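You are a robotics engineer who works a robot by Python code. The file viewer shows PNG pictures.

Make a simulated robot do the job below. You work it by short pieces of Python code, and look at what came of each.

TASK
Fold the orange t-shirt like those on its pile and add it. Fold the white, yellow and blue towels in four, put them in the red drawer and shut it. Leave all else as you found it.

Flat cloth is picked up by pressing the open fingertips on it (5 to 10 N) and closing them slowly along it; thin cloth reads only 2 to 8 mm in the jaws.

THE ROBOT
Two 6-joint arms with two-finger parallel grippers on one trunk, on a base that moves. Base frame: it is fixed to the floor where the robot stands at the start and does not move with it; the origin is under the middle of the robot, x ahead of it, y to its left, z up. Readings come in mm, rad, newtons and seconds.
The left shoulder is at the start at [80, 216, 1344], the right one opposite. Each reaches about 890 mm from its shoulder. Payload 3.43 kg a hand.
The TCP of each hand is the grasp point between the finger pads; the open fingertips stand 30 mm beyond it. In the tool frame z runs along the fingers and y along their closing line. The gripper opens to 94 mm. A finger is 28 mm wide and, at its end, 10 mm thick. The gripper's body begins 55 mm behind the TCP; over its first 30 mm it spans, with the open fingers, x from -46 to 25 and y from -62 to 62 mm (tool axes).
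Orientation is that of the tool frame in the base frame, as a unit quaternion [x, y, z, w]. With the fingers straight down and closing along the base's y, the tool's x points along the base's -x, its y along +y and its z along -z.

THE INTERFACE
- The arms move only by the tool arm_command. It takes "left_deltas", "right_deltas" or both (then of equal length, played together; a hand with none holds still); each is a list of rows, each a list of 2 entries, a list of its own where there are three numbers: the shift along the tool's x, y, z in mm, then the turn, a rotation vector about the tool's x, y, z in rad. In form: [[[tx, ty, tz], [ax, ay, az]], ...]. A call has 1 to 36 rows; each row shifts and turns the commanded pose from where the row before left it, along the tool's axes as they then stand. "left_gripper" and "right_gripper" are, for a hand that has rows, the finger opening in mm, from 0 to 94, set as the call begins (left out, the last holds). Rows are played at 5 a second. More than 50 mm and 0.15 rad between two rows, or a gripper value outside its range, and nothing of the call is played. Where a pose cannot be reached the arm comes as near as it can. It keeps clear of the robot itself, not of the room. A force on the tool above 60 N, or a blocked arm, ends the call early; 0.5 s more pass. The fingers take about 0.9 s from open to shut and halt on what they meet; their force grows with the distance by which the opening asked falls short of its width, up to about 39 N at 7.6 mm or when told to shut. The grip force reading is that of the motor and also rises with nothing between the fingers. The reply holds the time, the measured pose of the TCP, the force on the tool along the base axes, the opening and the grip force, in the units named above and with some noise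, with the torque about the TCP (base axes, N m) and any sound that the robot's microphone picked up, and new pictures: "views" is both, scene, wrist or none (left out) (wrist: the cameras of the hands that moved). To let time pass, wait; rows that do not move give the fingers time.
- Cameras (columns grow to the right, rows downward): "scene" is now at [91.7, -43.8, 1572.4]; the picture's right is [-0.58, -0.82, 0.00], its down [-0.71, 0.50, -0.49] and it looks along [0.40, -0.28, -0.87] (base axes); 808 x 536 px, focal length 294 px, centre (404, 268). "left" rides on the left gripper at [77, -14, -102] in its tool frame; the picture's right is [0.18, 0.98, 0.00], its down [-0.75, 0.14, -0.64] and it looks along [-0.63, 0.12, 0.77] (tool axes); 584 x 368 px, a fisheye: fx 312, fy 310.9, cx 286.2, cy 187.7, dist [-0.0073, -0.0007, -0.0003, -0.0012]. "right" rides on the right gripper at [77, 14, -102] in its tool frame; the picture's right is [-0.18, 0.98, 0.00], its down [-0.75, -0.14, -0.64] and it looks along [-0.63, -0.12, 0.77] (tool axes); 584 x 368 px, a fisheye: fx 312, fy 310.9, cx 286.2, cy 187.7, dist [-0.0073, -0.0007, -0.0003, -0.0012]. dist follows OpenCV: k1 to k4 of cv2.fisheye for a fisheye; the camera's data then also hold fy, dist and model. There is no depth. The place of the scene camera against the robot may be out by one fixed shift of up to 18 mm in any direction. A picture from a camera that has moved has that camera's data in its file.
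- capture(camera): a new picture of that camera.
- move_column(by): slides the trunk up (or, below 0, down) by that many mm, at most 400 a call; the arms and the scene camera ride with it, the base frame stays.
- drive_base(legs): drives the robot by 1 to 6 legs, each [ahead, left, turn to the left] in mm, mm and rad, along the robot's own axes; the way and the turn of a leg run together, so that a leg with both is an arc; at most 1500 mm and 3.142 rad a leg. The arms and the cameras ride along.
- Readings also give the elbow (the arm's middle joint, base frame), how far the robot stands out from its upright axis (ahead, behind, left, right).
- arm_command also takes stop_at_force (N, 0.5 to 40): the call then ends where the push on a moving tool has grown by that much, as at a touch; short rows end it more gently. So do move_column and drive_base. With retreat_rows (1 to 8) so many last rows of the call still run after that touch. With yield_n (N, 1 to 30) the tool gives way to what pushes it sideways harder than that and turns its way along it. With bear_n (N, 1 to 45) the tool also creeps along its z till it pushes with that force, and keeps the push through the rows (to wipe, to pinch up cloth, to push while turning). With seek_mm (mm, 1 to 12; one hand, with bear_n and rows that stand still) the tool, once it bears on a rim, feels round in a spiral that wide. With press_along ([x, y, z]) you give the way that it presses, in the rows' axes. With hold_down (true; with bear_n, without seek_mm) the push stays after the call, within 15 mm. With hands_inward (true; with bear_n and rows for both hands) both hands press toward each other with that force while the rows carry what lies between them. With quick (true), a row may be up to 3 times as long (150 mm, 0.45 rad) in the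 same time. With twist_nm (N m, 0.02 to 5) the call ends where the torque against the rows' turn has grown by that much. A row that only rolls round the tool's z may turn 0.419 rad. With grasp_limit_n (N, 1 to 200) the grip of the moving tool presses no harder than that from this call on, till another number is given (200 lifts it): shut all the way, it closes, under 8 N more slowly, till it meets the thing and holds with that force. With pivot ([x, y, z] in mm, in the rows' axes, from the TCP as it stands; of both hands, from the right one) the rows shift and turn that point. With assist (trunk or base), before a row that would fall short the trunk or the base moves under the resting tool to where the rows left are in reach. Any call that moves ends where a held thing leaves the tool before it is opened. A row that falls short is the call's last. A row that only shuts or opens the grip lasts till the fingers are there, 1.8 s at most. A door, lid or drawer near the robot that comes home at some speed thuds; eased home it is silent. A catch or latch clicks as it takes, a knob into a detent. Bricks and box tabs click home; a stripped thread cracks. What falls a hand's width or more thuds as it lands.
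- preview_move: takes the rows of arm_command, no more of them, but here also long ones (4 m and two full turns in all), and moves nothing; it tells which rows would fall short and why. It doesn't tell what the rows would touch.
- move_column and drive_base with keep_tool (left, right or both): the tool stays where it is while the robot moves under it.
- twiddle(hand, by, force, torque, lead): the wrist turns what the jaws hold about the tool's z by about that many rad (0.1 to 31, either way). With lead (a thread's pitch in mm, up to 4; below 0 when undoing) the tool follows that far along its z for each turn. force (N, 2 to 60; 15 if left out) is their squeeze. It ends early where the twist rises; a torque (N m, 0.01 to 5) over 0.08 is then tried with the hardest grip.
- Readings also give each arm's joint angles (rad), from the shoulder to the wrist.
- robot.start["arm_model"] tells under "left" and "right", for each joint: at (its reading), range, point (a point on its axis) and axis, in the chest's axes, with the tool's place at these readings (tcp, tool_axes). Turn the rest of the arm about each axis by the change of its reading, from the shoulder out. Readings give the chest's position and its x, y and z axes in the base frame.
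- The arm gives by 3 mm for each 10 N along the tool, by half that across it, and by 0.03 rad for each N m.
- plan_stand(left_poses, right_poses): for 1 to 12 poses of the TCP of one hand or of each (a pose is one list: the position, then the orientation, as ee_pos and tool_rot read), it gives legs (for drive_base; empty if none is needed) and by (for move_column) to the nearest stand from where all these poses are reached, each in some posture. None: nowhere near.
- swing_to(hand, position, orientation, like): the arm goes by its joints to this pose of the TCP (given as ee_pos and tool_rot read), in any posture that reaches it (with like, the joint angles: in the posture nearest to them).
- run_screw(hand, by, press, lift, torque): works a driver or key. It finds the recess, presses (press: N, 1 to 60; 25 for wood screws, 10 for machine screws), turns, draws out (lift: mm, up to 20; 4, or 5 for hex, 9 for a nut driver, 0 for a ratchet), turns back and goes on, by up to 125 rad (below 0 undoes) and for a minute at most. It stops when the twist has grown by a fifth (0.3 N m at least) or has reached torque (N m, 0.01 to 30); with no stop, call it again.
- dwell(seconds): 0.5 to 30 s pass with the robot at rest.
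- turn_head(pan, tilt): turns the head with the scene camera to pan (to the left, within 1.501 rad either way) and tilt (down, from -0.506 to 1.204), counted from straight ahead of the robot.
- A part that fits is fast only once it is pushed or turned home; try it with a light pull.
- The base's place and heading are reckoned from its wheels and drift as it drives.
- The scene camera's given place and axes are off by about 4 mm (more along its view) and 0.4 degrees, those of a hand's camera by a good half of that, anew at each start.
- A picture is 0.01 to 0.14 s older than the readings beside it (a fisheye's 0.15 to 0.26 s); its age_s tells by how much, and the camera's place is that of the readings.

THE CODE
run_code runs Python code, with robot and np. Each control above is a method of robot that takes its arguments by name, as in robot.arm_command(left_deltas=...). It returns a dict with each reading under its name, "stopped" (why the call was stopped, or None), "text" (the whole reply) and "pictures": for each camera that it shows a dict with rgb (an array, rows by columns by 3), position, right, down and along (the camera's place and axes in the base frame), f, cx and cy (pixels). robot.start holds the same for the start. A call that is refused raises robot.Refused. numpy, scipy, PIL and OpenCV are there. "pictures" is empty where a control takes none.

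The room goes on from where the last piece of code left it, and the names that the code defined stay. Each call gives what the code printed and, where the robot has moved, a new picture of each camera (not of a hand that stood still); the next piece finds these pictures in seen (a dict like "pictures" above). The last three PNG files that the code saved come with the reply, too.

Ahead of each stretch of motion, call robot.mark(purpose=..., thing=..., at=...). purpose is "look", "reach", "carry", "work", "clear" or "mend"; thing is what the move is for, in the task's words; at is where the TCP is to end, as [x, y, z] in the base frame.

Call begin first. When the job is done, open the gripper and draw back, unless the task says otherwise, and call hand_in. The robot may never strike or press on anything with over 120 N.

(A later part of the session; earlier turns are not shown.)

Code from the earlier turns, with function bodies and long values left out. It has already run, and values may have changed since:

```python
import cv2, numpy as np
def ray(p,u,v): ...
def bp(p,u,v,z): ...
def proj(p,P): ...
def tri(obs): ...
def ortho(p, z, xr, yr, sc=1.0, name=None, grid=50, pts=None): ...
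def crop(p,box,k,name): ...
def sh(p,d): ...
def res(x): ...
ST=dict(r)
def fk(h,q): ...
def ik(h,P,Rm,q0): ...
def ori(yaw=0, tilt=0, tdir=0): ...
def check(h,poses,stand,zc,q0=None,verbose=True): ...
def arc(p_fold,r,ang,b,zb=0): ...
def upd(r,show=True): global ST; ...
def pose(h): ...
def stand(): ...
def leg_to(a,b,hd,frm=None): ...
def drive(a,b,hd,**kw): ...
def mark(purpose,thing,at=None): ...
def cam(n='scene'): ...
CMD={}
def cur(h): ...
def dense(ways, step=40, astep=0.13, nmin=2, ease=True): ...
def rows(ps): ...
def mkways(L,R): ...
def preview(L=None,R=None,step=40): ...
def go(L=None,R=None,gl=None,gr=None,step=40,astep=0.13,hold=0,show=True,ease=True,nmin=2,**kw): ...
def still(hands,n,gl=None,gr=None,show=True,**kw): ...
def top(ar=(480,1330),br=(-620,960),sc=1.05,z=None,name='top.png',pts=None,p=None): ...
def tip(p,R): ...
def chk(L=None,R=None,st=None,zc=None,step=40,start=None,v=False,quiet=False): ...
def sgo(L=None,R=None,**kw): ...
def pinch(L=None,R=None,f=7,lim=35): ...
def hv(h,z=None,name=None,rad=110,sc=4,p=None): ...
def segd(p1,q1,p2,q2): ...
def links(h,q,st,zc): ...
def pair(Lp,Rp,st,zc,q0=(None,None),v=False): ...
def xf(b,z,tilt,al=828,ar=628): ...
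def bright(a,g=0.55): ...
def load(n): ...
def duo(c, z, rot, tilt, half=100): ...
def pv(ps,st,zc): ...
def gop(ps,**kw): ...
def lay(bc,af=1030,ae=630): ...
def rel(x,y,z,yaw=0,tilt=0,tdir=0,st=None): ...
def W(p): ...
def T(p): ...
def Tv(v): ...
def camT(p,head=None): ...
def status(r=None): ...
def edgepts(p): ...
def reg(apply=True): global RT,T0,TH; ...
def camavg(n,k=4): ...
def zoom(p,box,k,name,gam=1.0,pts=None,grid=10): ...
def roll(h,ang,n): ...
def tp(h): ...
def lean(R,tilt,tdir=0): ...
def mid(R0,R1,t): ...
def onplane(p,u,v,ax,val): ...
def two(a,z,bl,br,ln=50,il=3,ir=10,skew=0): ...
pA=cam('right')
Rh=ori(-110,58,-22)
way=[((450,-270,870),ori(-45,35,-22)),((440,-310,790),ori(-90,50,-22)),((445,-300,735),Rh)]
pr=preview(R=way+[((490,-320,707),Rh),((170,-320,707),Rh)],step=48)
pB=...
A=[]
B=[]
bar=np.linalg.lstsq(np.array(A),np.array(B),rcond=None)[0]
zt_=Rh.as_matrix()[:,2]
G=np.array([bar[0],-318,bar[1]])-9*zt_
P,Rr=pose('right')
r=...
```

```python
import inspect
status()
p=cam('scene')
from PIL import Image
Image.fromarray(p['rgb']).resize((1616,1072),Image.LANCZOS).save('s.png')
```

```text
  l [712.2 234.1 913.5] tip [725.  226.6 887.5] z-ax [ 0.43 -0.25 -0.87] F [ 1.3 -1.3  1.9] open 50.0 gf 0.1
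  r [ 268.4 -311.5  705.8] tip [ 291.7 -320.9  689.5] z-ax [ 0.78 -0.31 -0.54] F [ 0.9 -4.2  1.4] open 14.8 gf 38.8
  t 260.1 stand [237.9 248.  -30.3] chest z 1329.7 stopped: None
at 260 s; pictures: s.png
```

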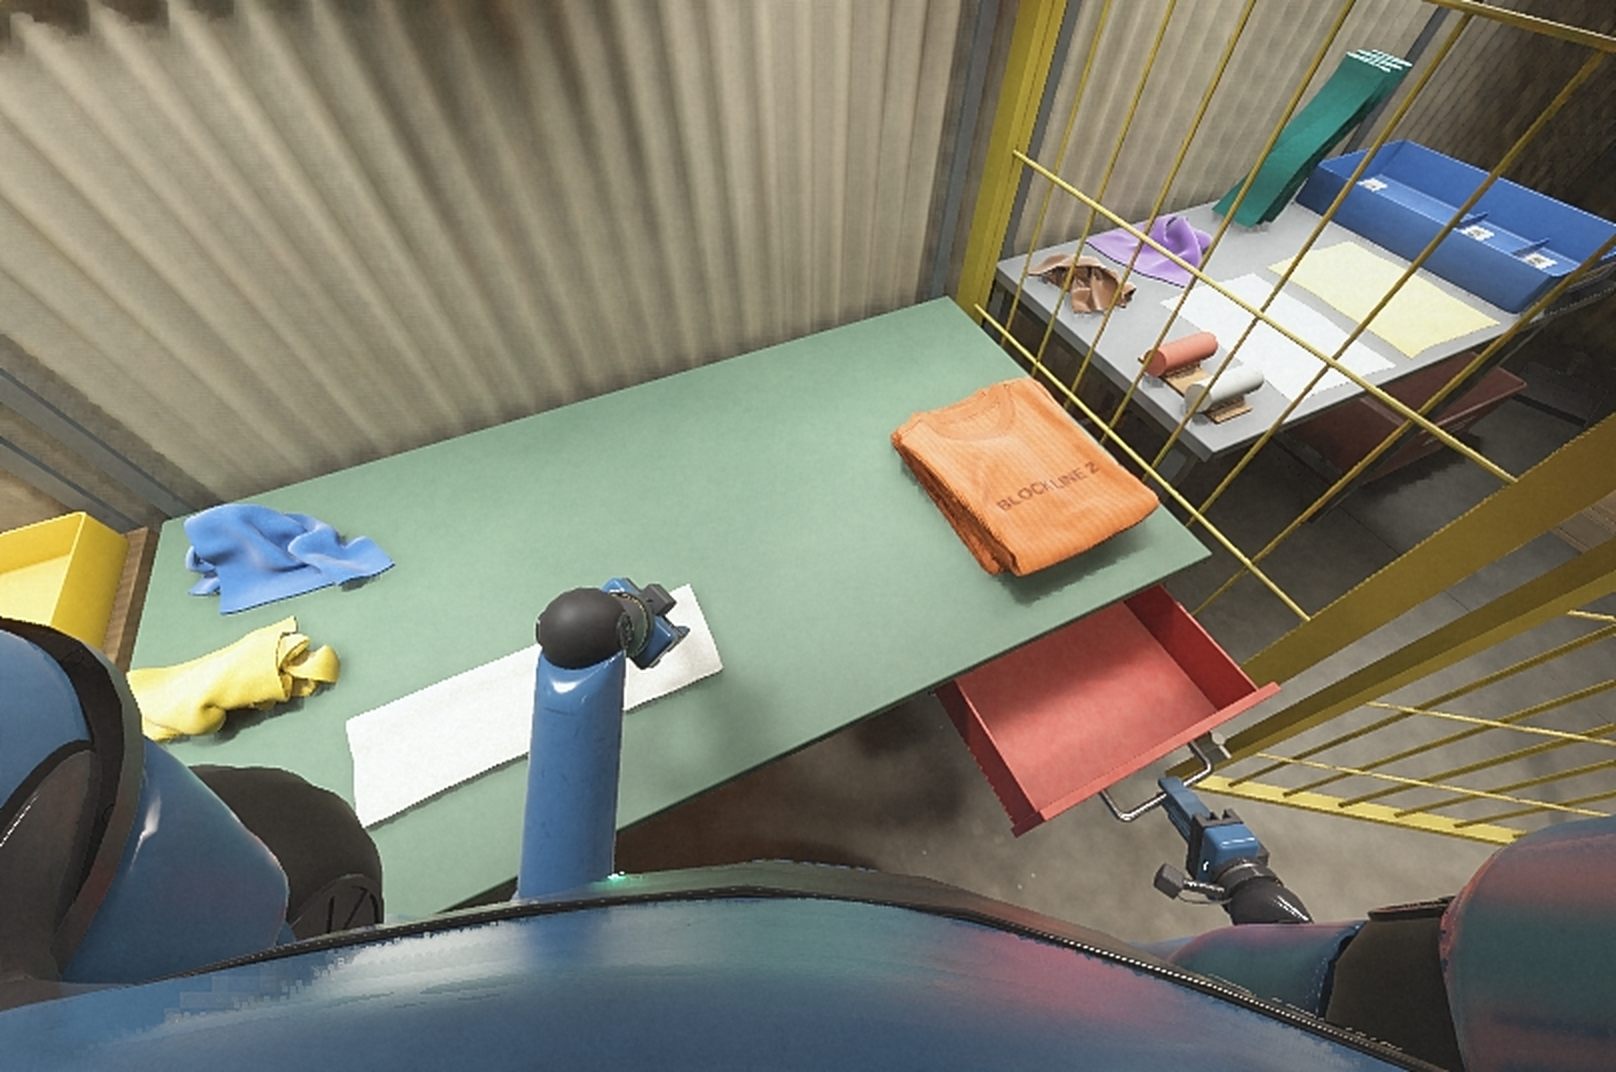

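```python
p=camavg('scene')
zoom(p,(455,280,665,440),6,'d.png')
ph=cam('right'); Image.fromarray(ph['rgb']).resize((1168,736),Image.LANCZOS).save('r.png')
pl=cam('left'); Image.fromarray(pl['rgb']).resize((1168,736),Image.LANCZOS).save('l.png')
```

```text
at 260 s; pictures: d.png, r.png, l.png
```

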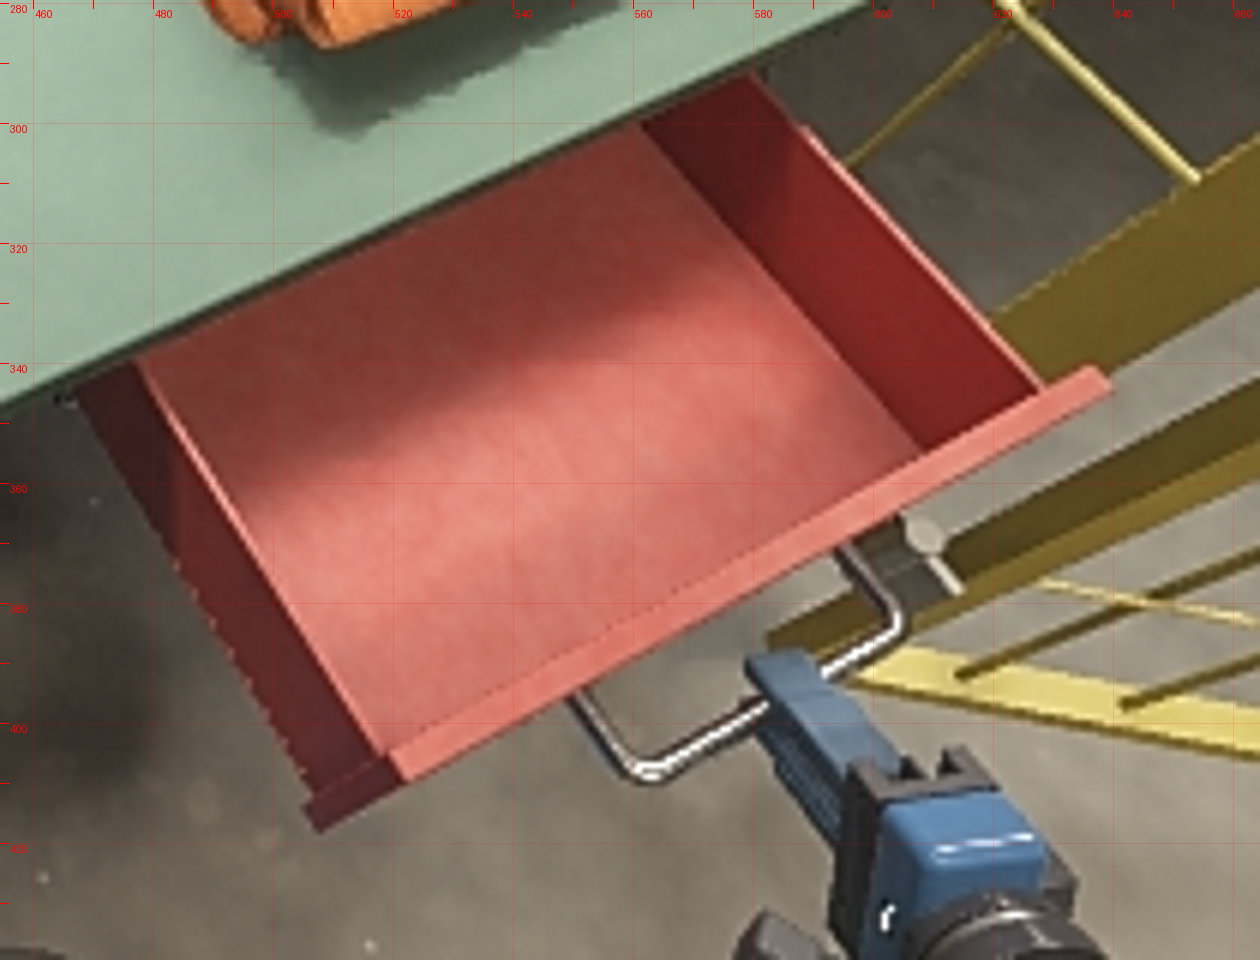

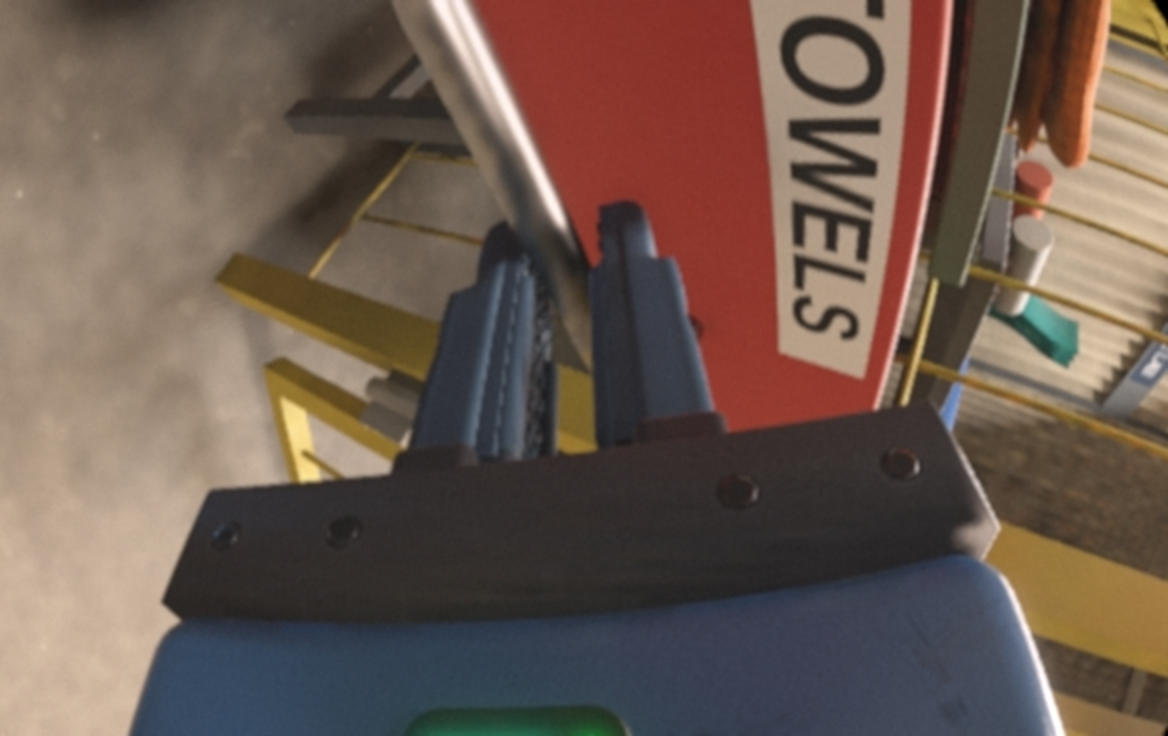

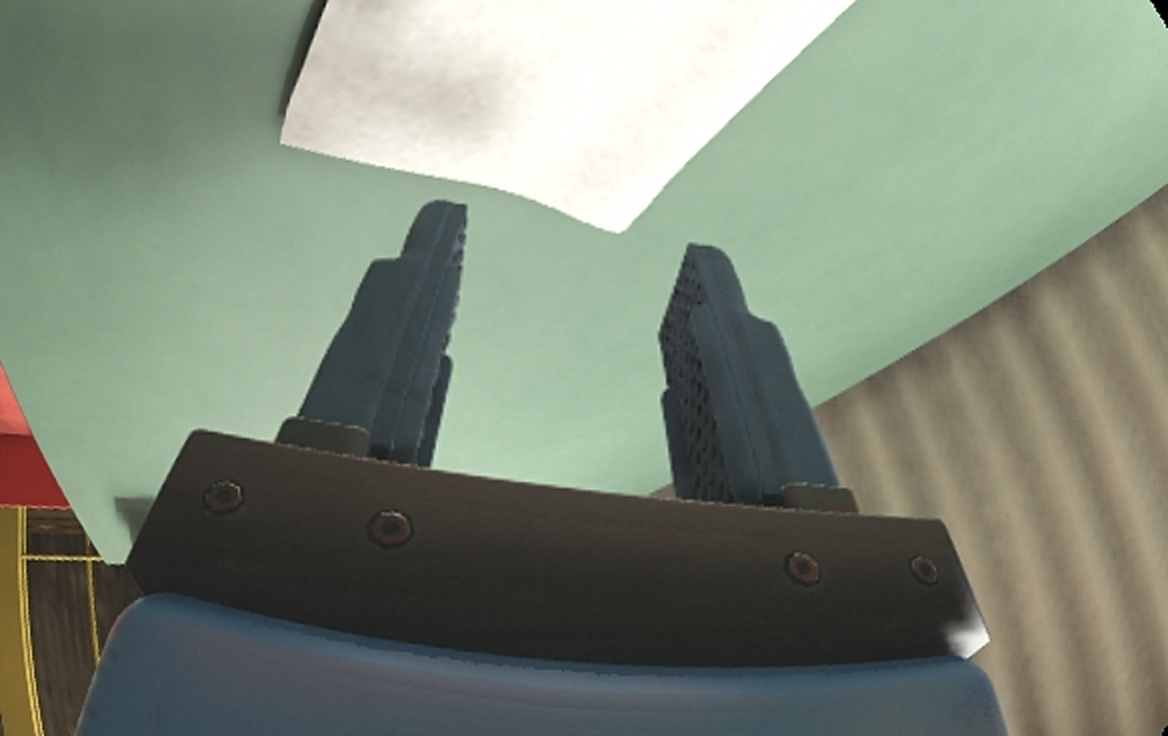

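```python
def uv(x,y): return 455+x/6-.5,280+y/6-.5
for n,(x,y),a in [('TRo',(1113,388),321),('TLo',(403,783),321),('BLo',(320,832),321),('TRi',(1092,365),337),('TLi',(385,755),337),('BLi',(303,806),337)]:
    print(n,onplane(p,*uv(x,y),0,a))
for z in (760,750,740):
    print(z,'left top',bp(p,*uv(385,752),z),bp(p,*uv(135,360),z),'right top',bp(p,*uv(1043,388),z),bp(p,*uv(805,127),z))
for z in (640,650,660):
    print(z,'floor right',bp(p,*uv(925,452),z),bp(p,*uv(640,122),z),'left bottom',bp(p,*uv(310,795),z),bp(p,*uv(75,395),z))
print(ST['text'] if 'text' in ST else '')
print({k:ST[k] for k in ST if 'joint' in k or 'elbow' in k})
```

```text
TRo [  321.  12554.3 15055.4]
TLo [ 321.  1140.8 3851.1]
BLo [ 321.  1285.5 4610.4]
TRi [ 337.  -283.9 1010. ]
TLi [ 337.    23.1 1075.8]
BLi [ 337.    27.6 1015.3]
760 left top [ 343.6 -104.8  760. ] [ 532.1 -104.2  760. ] right top [ 342.5 -482.4  760. ] [ 494.2 -485.4  760. ]
750 left top [ 343.8 -108.8  750. ] [ 534.7 -108.2  750. ] right top [ 342.7 -491.2  750. ] [ 496.3 -494.2  750. ]
740 left top [ 344.  -112.9  740. ] [ 537.2 -112.2  740. ] right top [ 342.9 -499.9  740. ] [ 498.3 -503.   740. ]
640 floor right [ 345.4 -502.5  640. ] [ 562.6 -505.   640. ] left bottom [ 345.5 -109.3  640. ] [ 559.6 -112.4  640. ]
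650 floor right [ 345.2 -494.7  650. ] [ 560.  -497.1  650. ] left bottom [ 345.3 -105.7  650. ] [ 557.1 -108.8  650. ]
660 floor right [ 345.  -486.8  660. ] [ 557.5 -489.2  660. ] left bottom [ 345.1 -102.2  660. ] [ 554.5 -105.2  660. ]
time: 260.1
left_ee_pos: [767.0, 53.7, 913.5]
left_tool_rot: [0.646, 0.718, -0.01, 0.257]
left_contact_force: [1.0, -1.6, 1.9]
left_moment: [0.04, 0.22, -0.08]
left_opening: 50.0
left_gripper_force: 0.1
left_joint angles: [0.052, -0.274, 0.0, 2.347, 0.028, -1.553, -0.744]
left_elbow: [470.0, 320.0, 971.0]
right_ee_pos: [206.9, -371.7, 705.8]
right_tool_rot: [0.761, 0.439, 0.197, 0.435]
right_contact_force: [-0.1, -4.3, 1.4]
right_moment: [-0.54, 0.21, 0.68]
right_opening: 14.8
right_gripper_force: 38.8
right_joint angles: [1.365, -0.103, 0.0, 1.311, 1.042, -1.326, -0.379]
right_elbow: [218.0, -31.0, 966.0]
right joints allow a turn about the tool's z of: [3.316, -2.618]
trunk travel left (down, up): [-662.0, 178.0]
robot x, y, heading: [309.4, 179.1, -0.768]
stands out: [460.0, 390.0, 350.0, 540.0]
chest position: [310.3, 178.3, 1329.7]
chest axes: [[0.7189, -0.6951, -0.0006], [0.6951, 0.7189, 0.0006], [0.0, -0.0008, 1.0]]
head pan, tilt: [0.098, 0.951]
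{'left_joint angles': [0.052, -0.274, 0.0, 2.347, 0.028, -1.553, -0.744], 'left_elbow': [470.0, 320.0, 971.0], 'right_joint angles': [1.365, -0.103, 0.0, 1.311, 1.042, -1.326, -0.379], 'right_elbow': [218.0, -31.0, 966.0], "left joints allow a turn about the tool's z of": [2.269, -3.665], "right joints allow a turn about the tool's z of": [3.316, -2.618]}
at 260 s; pictures: none, as the robot has not moved
```

```python
P,Rn=pose('right')
for a_ in (170,135):
    preview(R=[((a_,-310.5,706),Rh)])
mark('work','red drawer',(140,-310.5,706))
r=sgo(R=[((140,-310.3,706),Rh)],step=20,stop_at_force=10)
```

```text
4 rows: every row is in reach
5 rows: every row is in reach
8 rows: every row is in reach
  l [712.7 233.8 913.3] tip [725.5 226.2 887.2] z-ax [ 0.43 -0.25 -0.87] F [ 1.3 -1.2  1.8] open 50.0 gf 0.1
  r [ 141.8 -309.9  705.5] tip [ 165.6 -319.2  689.7] z-ax [ 0.79 -0.31 -0.53] F [ 1.3 -8.9  0.8] open 15.8 gf 38.7
  t 265.7 stand [238.  247.9 -30.3] chest z 1329.6 stopped: None
  rows 8 err {'r': array([ 1.8,  0.4, -0.5])}
   ["right joints allow a turn about the tool's z of: [3.491, -2.443]"]
at 266 s; pictures: scene, right
```

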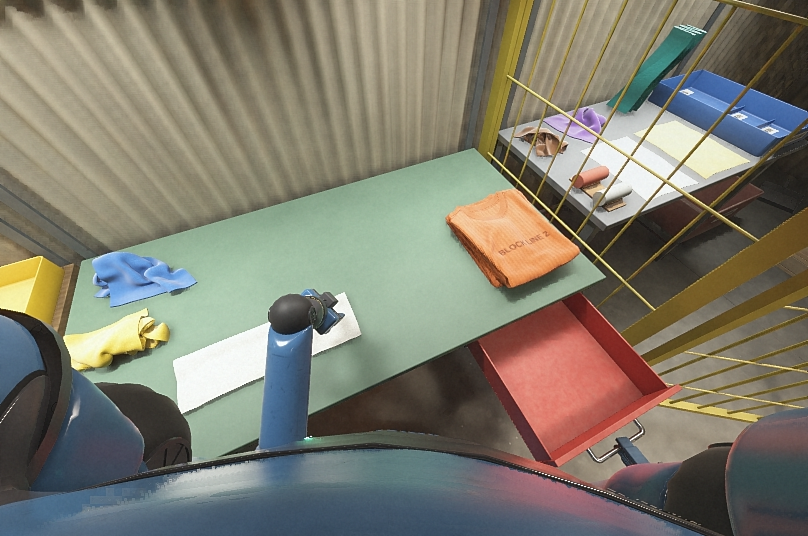

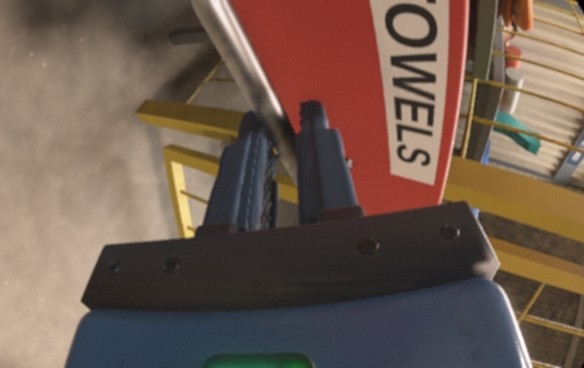

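```python
p=top(ar=(150,1000),br=(-560,760),sc=0.9,z=812)
def seq(a0):
    return [tip((738,405,900),ori(0,0,0)),tip((738,405,810),ori(0,0,0)),tip((735,400,900),ori(0,5,0)),tip((700,330,1050),ori(0,28,-25)),
     tip((600,0,1060),ori(0,30,-60)),tip((a0,-330,1010),ori(0,30,-85)),tip((a0,-455,900),ori(0,25,-85)),tip((a0,-420,830),ori(0,25,-85)),tip((a0,-330,750),ori(0,28,-85)),tip((a0,-245,678),ori(0,30,-85)),tip((a0,-225,780),ori(0,30,-85))]
print([ (j['range']) for j in robot.start['arm_model']['right']['joints']] if 'joints' in robot.start['arm_model']['right'] else robot.start['arm_model']['right'].keys())
for st,zc in [((235,400,0),1350),((235,340,-8),1350),((235,245,-30),1350),((235,245,15),1350)]:
    print(st,zc)
    for a0 in (455,300):
        o=check('right',seq(a0),st,zc,verbose=False); print('  ',a0,[int(x[0]) for x in o])
o=check('right',seq(455),(235,400,0),1350)
o=check('right',seq(300),(235,400,0),1350)
```

```text
dict_keys(['at', 'range', 'point', 'axis', 'slides', 'tcp', 'tool_axes'])
(235, 400, 0) 1350
   455 [2, 0, 0, 34, 33, 0, 0, 0, 0, 0, 0]
   300 [2, 0, 0, 34, 33, 0, 0, 0, 0, 0, 0]
(235, 340, -8) 1350
   455 [0, 0, 0, 28, 38, 0, 0, 0, 0, 0, 0]
   300 [0, 0, 0, 28, 38, 0, 0, 0, 0, 0, 0]
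(235, 245, -30) 1350
   455 [11, 35, 0, 0, 46, 0, 0, 0, 0, 0, 0]
   300 [11, 35, 0, 0, 46, 0, 0, 0, 0, 0, 0]
(235, 245, 15) 1350
   455 [0, 0, 0, 48, 81, 0, 0, 0, 0, 0, 0]
   300 [0, 0, 0, 48, 81, 48, 43, 44, 47, 50, 50]
r [738. 405. 930.] err 3 [-0.48  0.4   1.62  0.   -2.01  0.48] elbow [ 469.  265. 1030.]
r [738. 405. 840.] err 0 [-0.48  0.35  1.41  0.   -1.76  0.48] elbow [ 455.  258. 1022.]
r [732.4 400.  929.9] err 0 [-0.49  0.34  1.71 -0.04 -1.97  0.48] elbow [ 452.  258. 1021.]
r [ 687.2  336.  1076.5] err 35 [-0.61  0.17  2.31 -0.52 -2.01  0.25] elbow [ 396.  241. 1000.]
r [ 592.5   13.  1086. ] err 33 [ 0.33 -0.02  2.57 -0.43 -2.01 -0.62] elbow [345. 174. 987.]
r [ 453.7 -315.1 1036. ] err 0 [ 1.26  0.36  1.97 -0.12 -1.81 -1.31] elbow [ 365.   31. 1023.]
r [ 453.9 -442.4  927.2] err 0 [ 1.33  0.61  1.19 -0.07 -1.37 -1.33] elbow [ 371.  -48. 1075.]
r [ 453.9 -407.4  857.2] err 0 [ 1.32  0.49  1.18 -0.07 -1.24 -1.31] elbow [ 366.  -12. 1047.]
r [ 453.8 -316.   776.5] err 0 [ 1.26  0.2   1.34 -0.12 -1.07 -1.23] elbow [ 348.   81. 1002.]
r [ 453.7 -230.1  704. ] err 0 [ 1.18 -0.    1.35 -0.2  -0.86 -1.08] elbow [329. 150. 988.]
r [ 453.7 -210.1  806. ] err 0 [ 1.15 -0.1   1.78 -0.18 -1.19 -1.13] elbow [315. 184. 986.]
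r [738. 405. 930.] err 3 [-0.48  0.4   1.62  0.   -2.01  0.48] elbow [ 469.  265. 1030.]
r [738. 405. 840.] err 0 [-0.48  0.35  1.41  0.   -1.76  0.48] elbow [ 455.  258. 1022.]
r [732.4 400.  929.9] err 0 [-0.49  0.34  1.71 -0.04 -1.97  0.48] elbow [ 452.  258. 1021.]
r [ 687.2  336.  1076.5] err 35 [-0.61  0.17  2.31 -0.52 -2.01  0.25] elbow [ 396.  241. 1000.]
r [ 592.5   13.  1086. ] err 33 [ 0.33 -0.02  2.57 -0.43 -2.01 -0.62] elbow [345. 174. 987.]
r [ 298.7 -315.1 1036. ] err 0 [ 1.63  0.31  2.04  0.08 -1.83 -1.59] elbow [ 306.   38. 1017.]
r [ 298.9 -442.4  927.2] err 0 [ 1.61  0.56  1.28  0.06 -1.41 -1.61] elbow [ 305.  -40. 1064.]
r [ 298.9 -407.4  857.2] err 0 [ 1.62  0.44  1.27  0.06 -1.27 -1.62] elbow [ 306.   -2. 1037.]
r [ 298.8 -316.   776.5] err 0 [ 1.63  0.14  1.42  0.08 -1.08 -1.65] elbow [310.  97. 997.]
r [ 298.7 -230.1  704. ] err 0 [ 1.65 -0.07  1.42  0.11 -0.84 -1.7 ] elbow [314. 173. 986.]
r [ 298.7 -210.1  806. ] err 0 [ 1.66 -0.17  1.85  0.09 -1.16 -1.67] elbow [317. 211. 987.]
at 266 s; pictures: top.png
```

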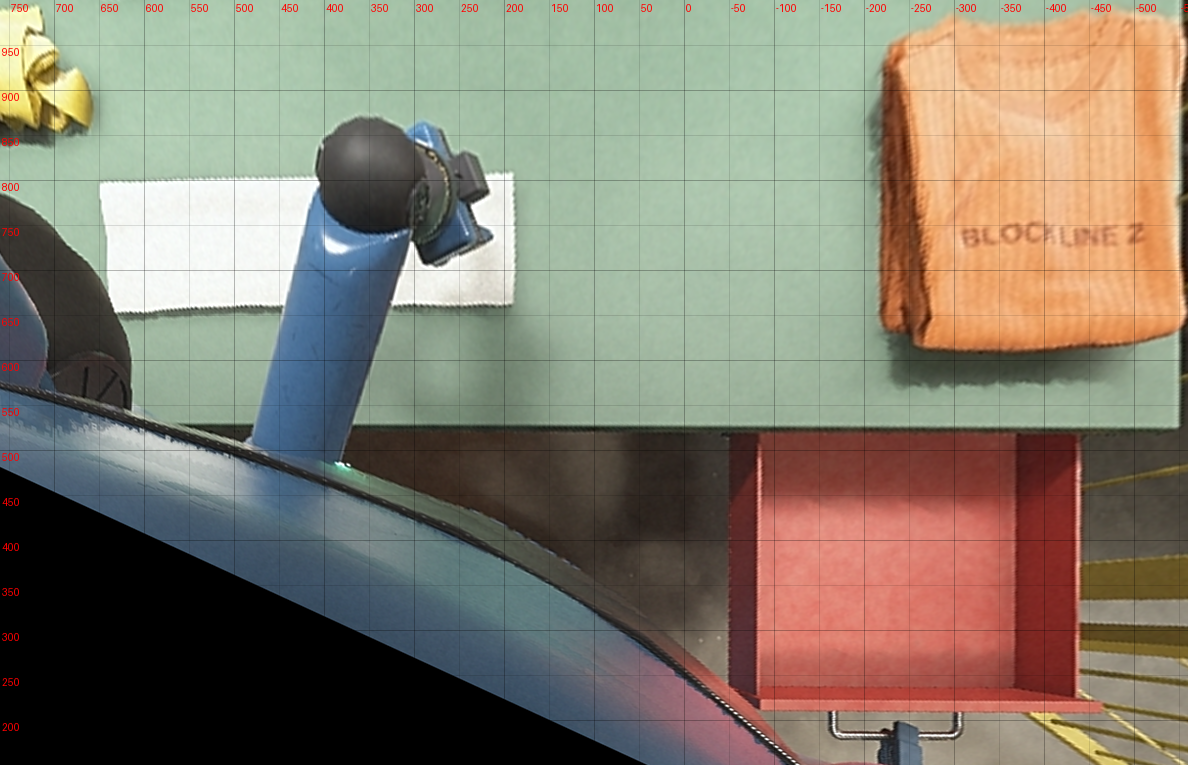

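```python
P,Rn=pose('right'); zax=Rn.as_matrix()[:,2]
hov=rel(495,10,868,0,6,0)
Rm=mid(Rh,ori(-40,25,-60),0.45)
way=[(P-42*zax,Rh),(P-55*zax+np.array([0,5,110]),mid(Rh,Rm,.5)),tip((270,-290,900),Rm),tip((470,-200,925),ori(-45,25,-50)),tip((610,-70,900),ori(-34,14,-35)),hov]
print(hov[0]); chk(R=way); preview(R=way)
```

```text
[667.5   8.  897.8]
r maxerr 0 bad [] / 23 qmin [-0.52 -0.24  1.08 -0.14 -2.   -0.56] qmax [ 1.82  0.32  2.45  0.94 -1.6   0.5 ] elbow zmin 965
23 rows: every row is in reach
at 266 s; pictures: scene
```

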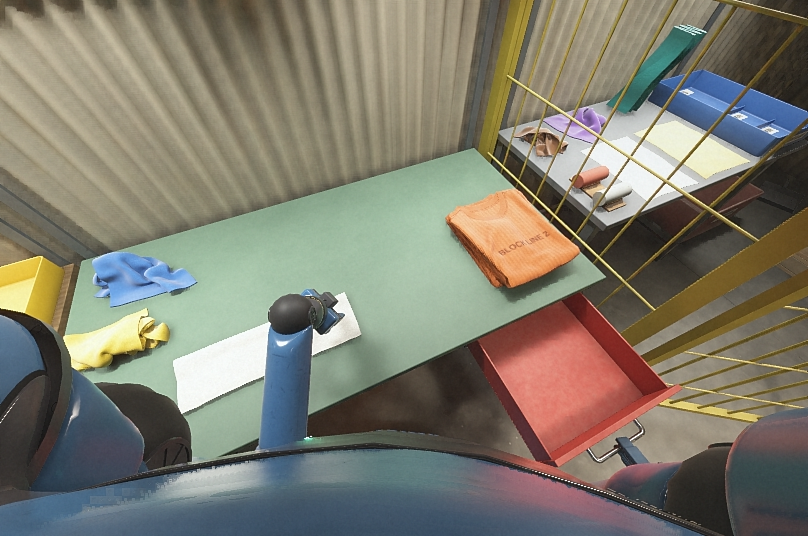

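```python
mark('clear','red drawer',P-42*zax)
still(['right'],1,gr=42,show=False)
mark('reach','white towel',(738,417,840))
r=go(R=way,gr=None,step=45,show=False)
status(r)
drive(235,400,0)
reg()
p=top(ar=(450,1330),br=(50,980),sc=1.2,z=812)
```

```text
l [711.8 234.6 913.8] tip [724.7 227.  887.8] z-ax [ 0.43 -0.25 -0.87] F [ 1.7 -0.8 -0.1] open 50.0 gf 0.1
  r [ 296.5 -276.1  932.3] tip [ 312.1 -283.4  907.7] z-ax [ 0.52 -0.24 -0.82] F [-2.6 -0.4  2.1] open 41.8 gf 0.1
  t 269.4 stand [237.9 248.  -30.3] chest z 1329.7 stopped: None
  l [655.6 623.7 913.2] tip [670.5 623.2 887.2] z-ax [ 0.5  -0.02 -0.87] F [0.3 0.5 0.5] open 50.0 gf 0.1
  r [542.2 -24.3 933.7] tip [559.3 -23.1 909.1] z-ax [ 0.57  0.04 -0.82] F [-2.7 -1.4  0.5] open 41.8 gf 0.1
  t 271.1 stand [234.6 406.   -1. ] chest z 1329.7 stopped: None
reg 110 shift [-0.8  7.4] deg 1.20 resid {(1, -562): -16.5, (1, 920): 1.2, (0, 528): -0.6, (0, 1288): 0.2}
at 271 s; pictures: scene, right, left, top.png
```

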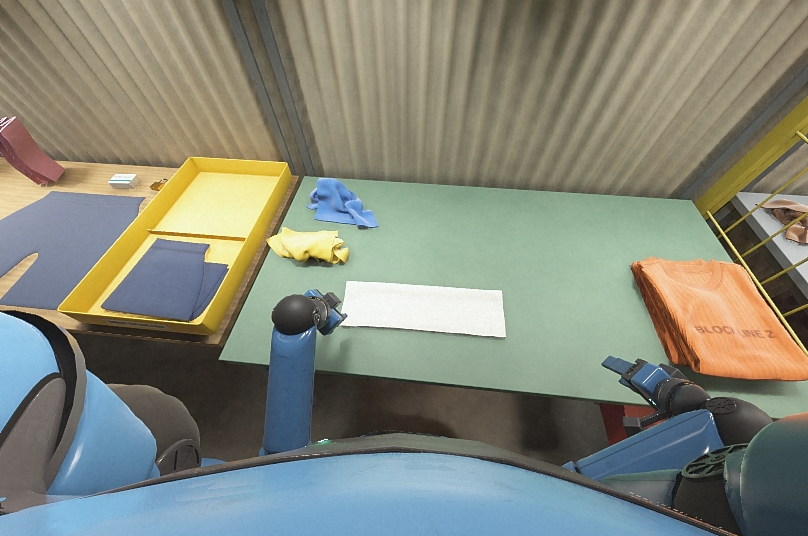

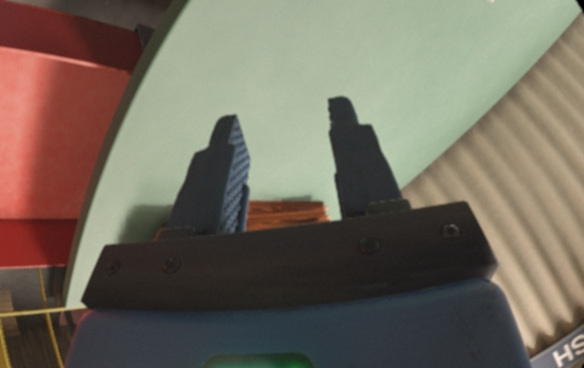

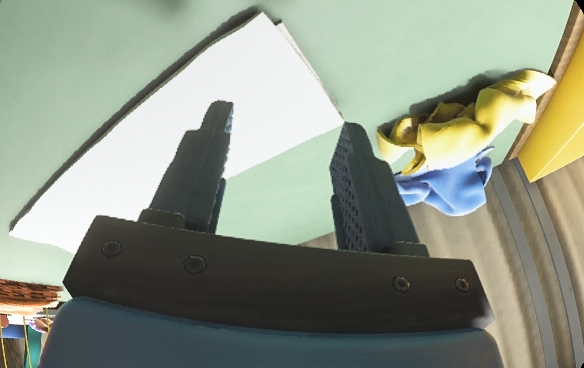

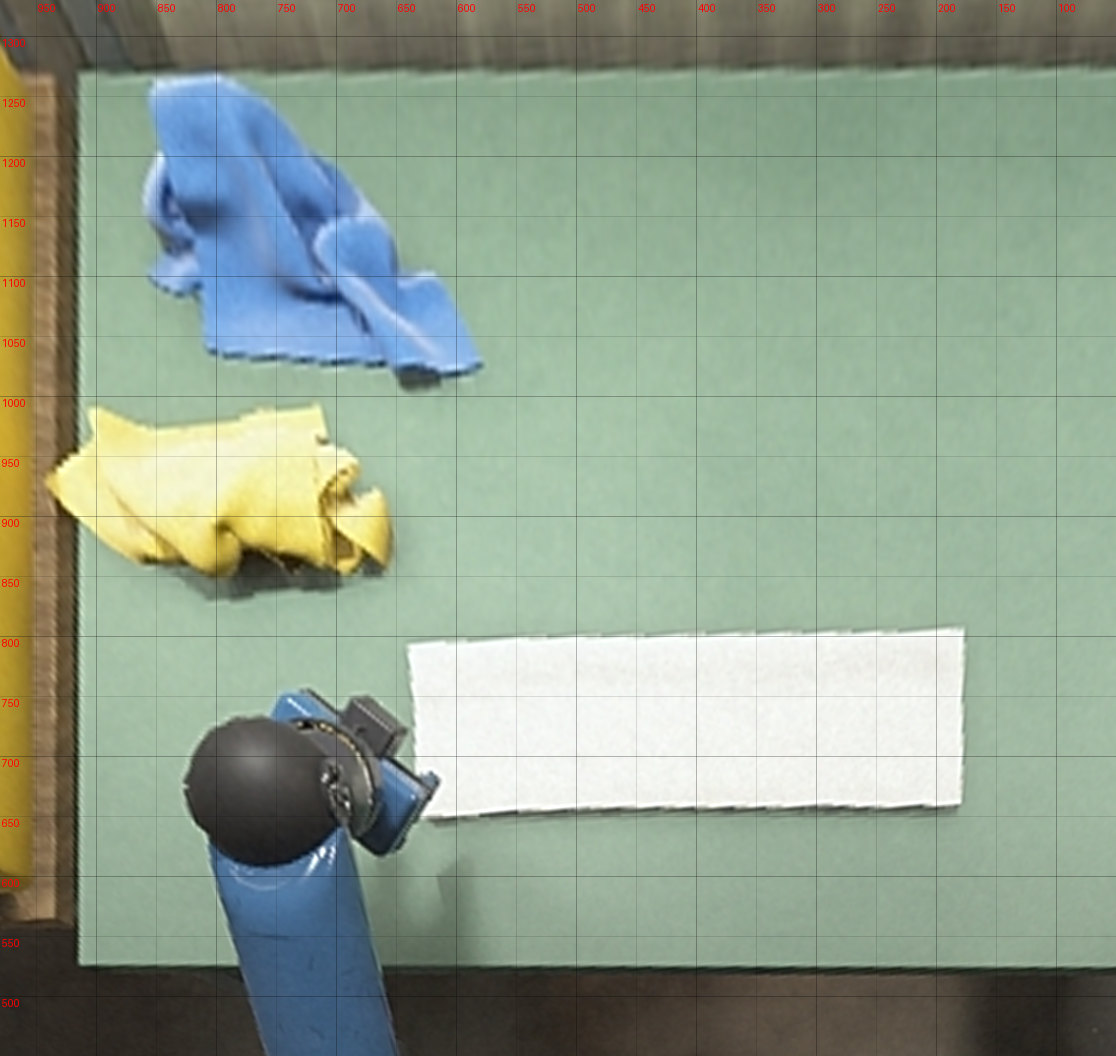

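```python
print(r['text']); status()
print(len(way), way[2][0], way[-1][0], CMD['right'][0])
```

```text
time: 269.4
left_ee_pos: [766.7, 54.2, 913.8]
left_tool_rot: [0.646, 0.718, -0.01, 0.258]
left_contact_force: [1.5, -1.2, -0.1]
left_moment: [0.1, 0.18, -0.04]
left_opening: 50.0
left_gripper_force: 0.1
left_joint angles: [0.052, -0.274, 0.0, 2.347, 0.028, -1.553, -0.744]
left_elbow: [470.0, 320.0, 971.0]
right_ee_pos: [242.6, -344.0, 932.3]
right_tool_rot: [0.635, 0.711, 0.017, 0.3]
right_contact_force: [-2.6, 0.2, 2.1]
right_moment: [0.19, -0.17, 0.14]
right_opening: 41.8
right_gripper_force: 0.1
right_joint angles: [1.073, -0.218, 0.0, 2.334, 0.572, -1.806, -0.159]
right_elbow: [229.0, 10.0, 968.0]
right hand out of reach, approached as far as the arm can: row 11 (row 11: the arm would meet the robot's body; short by 34.0 mm and 0.105 rad)
right joints allow a turn about the tool's z of: [3.142, -2.793]
trunk travel left (down, up): [-662.0, 178.0]
robot x, y, heading: [309.4, 179.1, -0.768]
stands out: [460.0, 390.0, 350.0, 490.0]
chest position: [309.9, 179.0, 1329.7]
chest axes: [[0.7189, -0.6951, 0.0001], [0.6951, 0.7189, 0.0004], [-0.0003, -0.0002, 1.0]]
head pan, tilt: [0.098, 0.951]
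  l [650.3 628.  913.2] tip [665.2 627.8 887.2] z-ax [ 0.5  -0.01 -0.87] F [0.3 0.5 0.5] open 50.0 gf 0.1
  r [550.4 -22.2 933.7] tip [567.5 -20.6 909.1] z-ax [ 0.57  0.05 -0.82] F [-2.6 -1.4  0.5] open 41.8 gf 0.1
  t 271.1 stand [233.9 401.6   0.2] chest z 1329.7 stopped: None
6 [ 252.7 -282.7  923.4] [667.5   8.  897.8] [667.5   8.  897.8]
at 271 s; pictures: none, as the robot has not moved
```

```python
def okr(r):
    if r['stopped'] or 'out of reach' in r['text']:
        status(r); print([l for l in r['text'].split('\n') if 'reach' in l or 'stop' in l]); raise RuntimeError('call ended early')
    return r
Rp=ori(1.5,0,0)
way=[tip((680,200,890),ori(-8,15,10)),tip((735,385,862),ori(1,3,10)),tip((740,408,838),Rp),tip((740,408,816),Rp)]
chk(R=way)
mark('reach','white towel',(740,408,842))
okr(sgo(R=way,gr=88,step=45))
still(['right'],3,bear_n=9)
hv('right',z=813)
```

```text
r maxerr 0 bad [] / 14 qmin [-0.48 -0.23  1.47 -0.02 -1.97 -0.16] qmax [ 1.08  0.36  2.38  0.57 -1.79  0.45] elbow zmin 966
13 rows: right hand would fall short: row 1, 2, 3, 4 (row 1: the arm would meet the robot's body; short by 21.0 mm and 0.052 rad; another posture of the arm reaches the last pose; with assist the robot looks for a place from which the rows are in reach)
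r maxerr 0 bad [] / 14 qmin [-0.48 -0.23  1.47 -0.02 -1.97 -0.16] qmax [ 1.08  0.36  2.38  0.57 -1.79  0.45] elbow zmin 966
Traceback (most recent call last):
  File "code99", line 9, in <module>
    okr(sgo(R=way,gr=88,step=45))
        ~~~^^^^^^^^^^^^^^^^^^^^^
  File "code17", line 16, in sgo
    chk(L,R); raise RuntimeError('out of reach')
              ^^^^^^^^^^^^^^^^^^^^^^^^^^^^^^^^^^
RuntimeError: out of reach
at 271 s; pictures: scene
```

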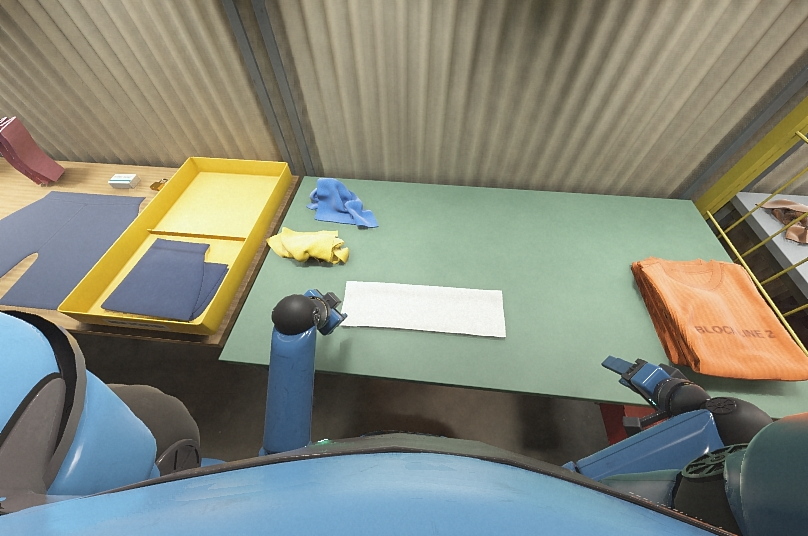

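```python
way=[tip((665,-5,900),ori(-30,25,5)),tip((738,190,882),ori(-10,13,10)),tip((740,385,860),ori(1,3,10)),tip((740,408,838),Rp),tip((740,408,816),Rp)]
chk(R=way)
okr(sgo(R=way,gr=88,step=45))
still(['right'],3,bear_n=9)
hv('right',z=813)
```

```text
r maxerr 0 bad [] / 16 qmin [-0.48 -0.21  1.47 -0.02 -1.95 -0.16] qmax [ 1.08  0.36  2.33  0.57 -1.8   0.45] elbow zmin 966
15 rows: every row is in reach
  l [650.8 625.2 913.8] tip [665.8 625.1 887.8] z-ax [ 0.5  -0.   -0.87] F [ 2.8 -0.3  0.8] open 50.0 gf 0.1
  r [741.3 405.1 844.7] tip [741.2 405.  814.7] z-ax [-0. -0. -1.] F [-1.9  0.1  0.7] open 88.0 gf 0.0
  t 274.5 stand [233.9 401.5   0.1] chest z 1329.7 stopped: None
  rows 15 err {'r': array([ 1.3, -2.9, -1.3])}
   ["right joints allow a turn about the tool's z of: [2.443, -3.316]"]
  l [650.6 625.5 913.8] tip [665.5 625.5 887.8] z-ax [ 0.5  -0.   -0.87] F [ 2.9 -0.3  0.8] open 50.0 gf 0.0
  r [741.  405.3 837.5] tip [741.  405.3 807.5] z-ax [-0. -0. -1.] F [-1.3 -0.7  4.9] open 88.0 gf 0.1
  t 275.4 stand [233.9 401.5   0.1] chest z 1329.8 stopped: None
   ["right joints allow a turn about the tool's z of: [2.443, -3.316]"]
at 275 s; pictures: scene, right, right.png
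```

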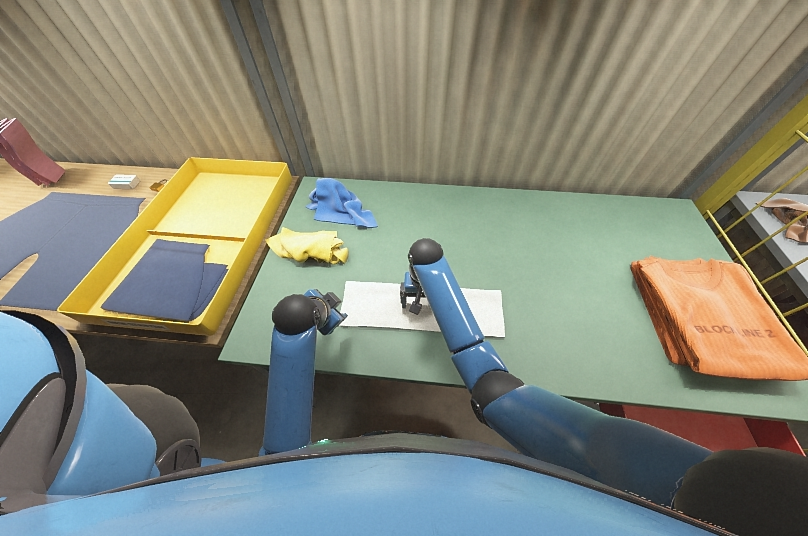

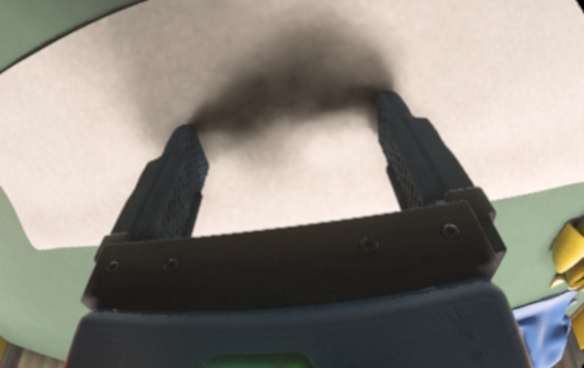

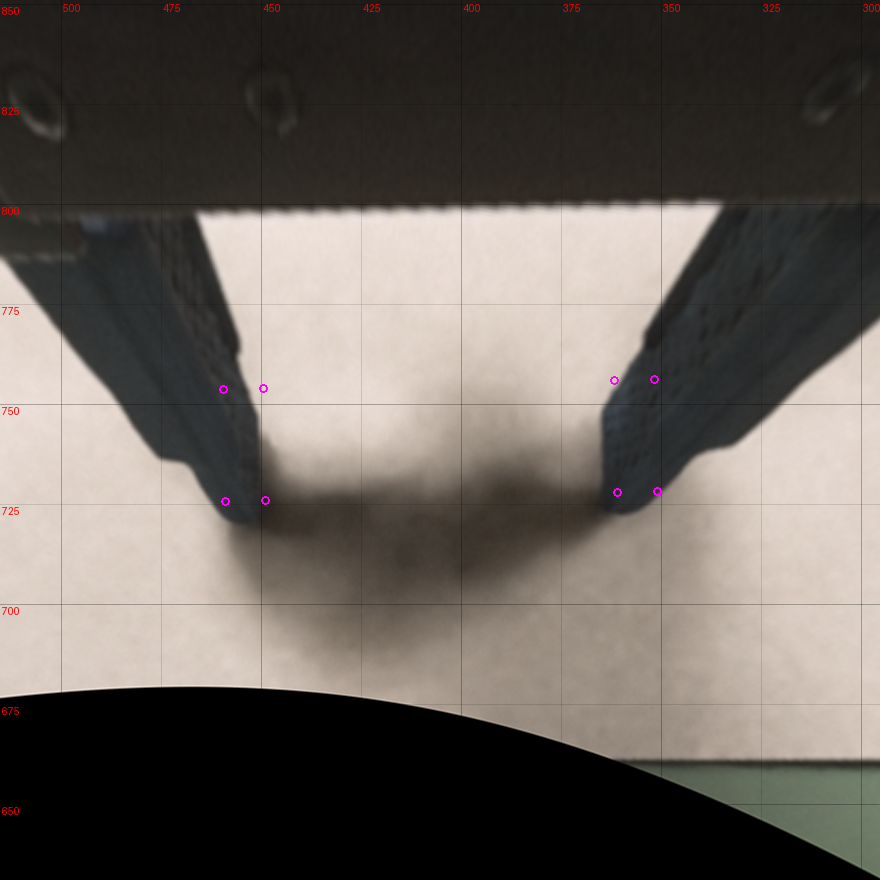

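```python
mark('work','white towel',(741,405,837))
still(['right'],7,gr=0,bear_n=9,grasp_limit_n=30)
p=top(ar=(550,950),br=(120,720),sc=2,z=812)
```

```text
l [650.4 625.4 914. ] tip [665.3 625.4 888. ] z-ax [ 0.5  -0.   -0.87] F [2.  0.3 0.4] open 50.0 gf 0.1
  r [741.3 405.2 836.9] tip [741.4 405.3 806.9] z-ax [ 0.01  0.   -1.  ] F [ 1.1 -1.5  9.3] open 10.0 gf 26.7
  t 279.5 stand [233.9 401.5   0.1] chest z 1329.7 stopped: None
   ["right joints allow a turn about the tool's z of: [2.443, -3.316]"]
at 280 s; pictures: scene, right, top.png
```

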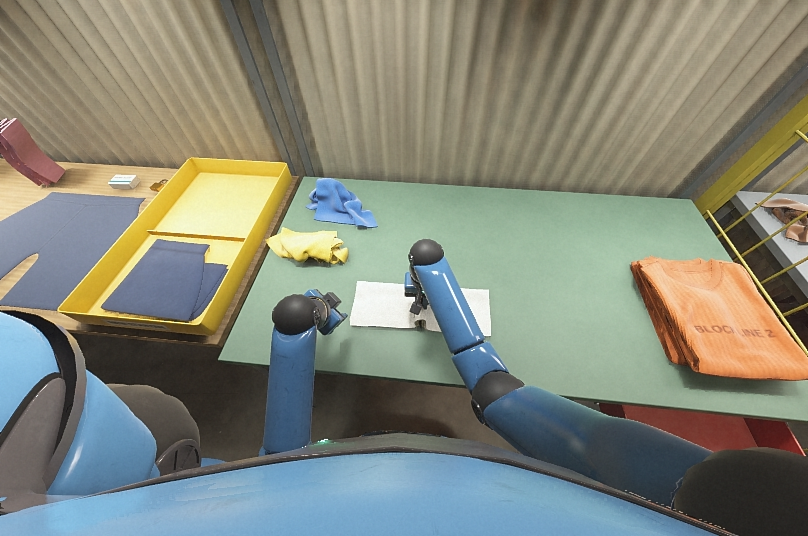

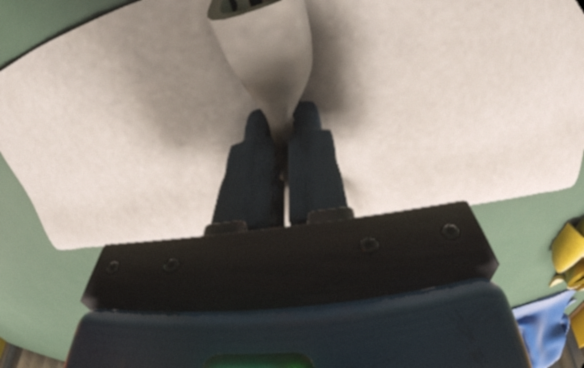

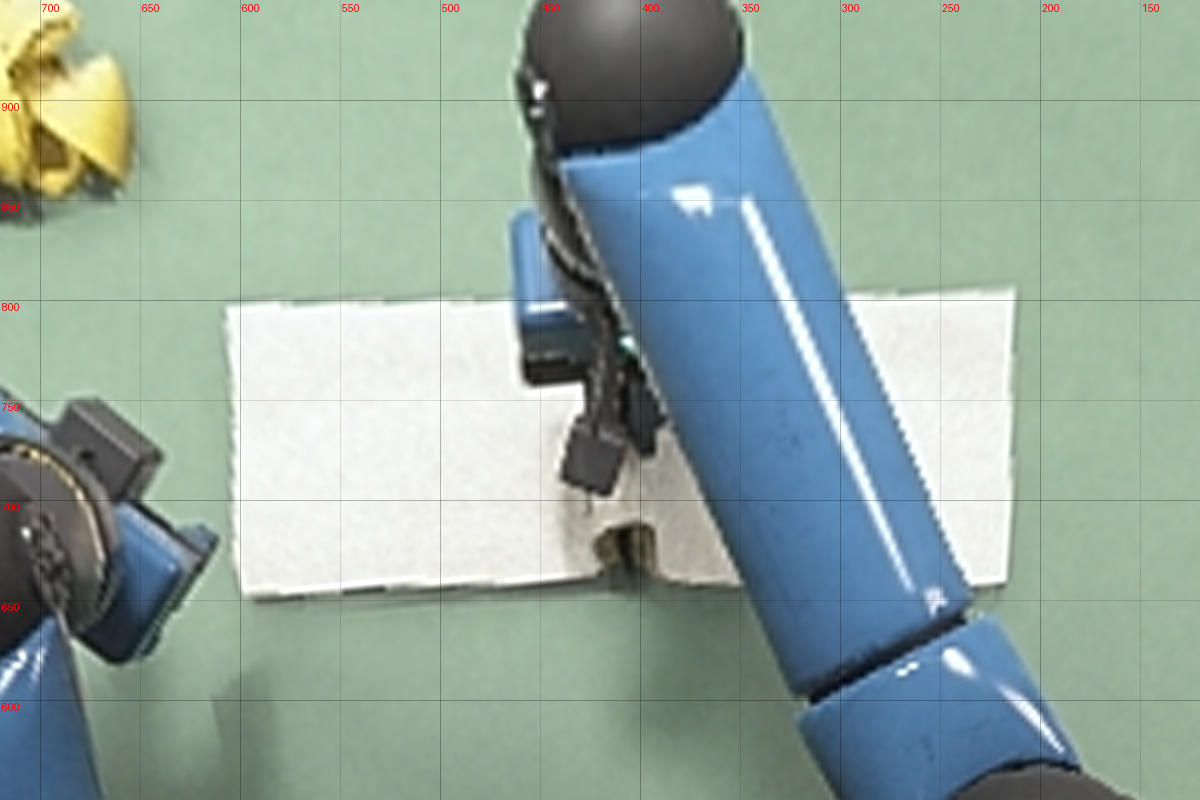

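```python
st=stand()
def carry(a0,zt=1020):
    return [tip((750,400,930),ori(1,0,0)),tip((790,330,zt-5),ori(0,6,-50)),tip((790,120,zt),ori(0,12,-75)),tip((690,-130,zt),ori(0,20,-85)),tip((a0+40,-330,zt-5),ori(0,26,-88)),tip((a0,-440,925),ori(0,28,-88))]
def lay(a0,zf=650):
    return [tip((a0,-452,zf+215),ori(0,28,-88)),tip((a0,-410,zf+168),ori(0,29,-88)),tip((a0,-330,zf+95),ori(0,30,-88)),tip((a0,-250,zf+30),ori(0,30,-88))]
for zc in (1400,1430,1450):
    for a0 in (455,300):
        o=check('right',carry(a0)+lay(a0),st,zc,verbose=False); print(zc,a0,[int(x[0]) for x in o],'q2',[round(x[1][1],2) for x in o])
```

```text
1400 455 [0, 26, 27, 0, 0, 0, 0, 0, 0, 0] q2 [np.float64(0.4), np.float64(0.45), np.float64(0.38), np.float64(0.37), np.float64(0.37), np.float64(0.53), np.float64(0.58), np.float64(0.44), np.float64(0.24), np.float64(0.09)]
1400 300 [0, 26, 27, 0, 0, 0, 0, 0, 0, 0] q2 [np.float64(0.4), np.float64(0.45), np.float64(0.38), np.float64(0.37), np.float64(0.29), np.float64(0.48), np.float64(0.51), np.float64(0.38), np.float64(0.16), np.float64(0.01)]
1430 455 [0, 10, 11, 0, 0, 0, 0, 0, 0, 0] q2 [np.float64(0.39), np.float64(0.44), np.float64(0.38), np.float64(0.33), np.float64(0.34), np.float64(0.53), np.float64(0.6), np.float64(0.47), np.float64(0.28), np.float64(0.16)]
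1430 300 [0, 10, 11, 0, 0, 0, 0, 0, 0, 0] q2 [np.float64(0.39), np.float64(0.44), np.float64(0.38), np.float64(0.33), np.float64(0.25), np.float64(0.47), np.float64(0.53), np.float64(0.4), np.float64(0.2), np.float64(0.06)]
1450 455 [0, 0, 0, 0, 0, 0, 0, 0, 0, 0] q2 [np.float64(0.38), np.float64(0.44), np.float64(0.38), np.float64(0.3), np.float64(0.32), np.float64(0.53), np.float64(0.63), np.float64(0.51), np.float64(0.32), np.float64(0.22)]
1450 300 [0, 0, 0, 0, 0, 0, 0, 0, 0, 0] q2 [np.float64(0.38), np.float64(0.44), np.float64(0.38), np.float64(0.3), np.float64(0.23), np.float64(0.47), np.float64(0.55), np.float64(0.42), np.float64(0.24), np.float64(0.12)]
at 280 s; pictures: none, as the robot has not moved
```

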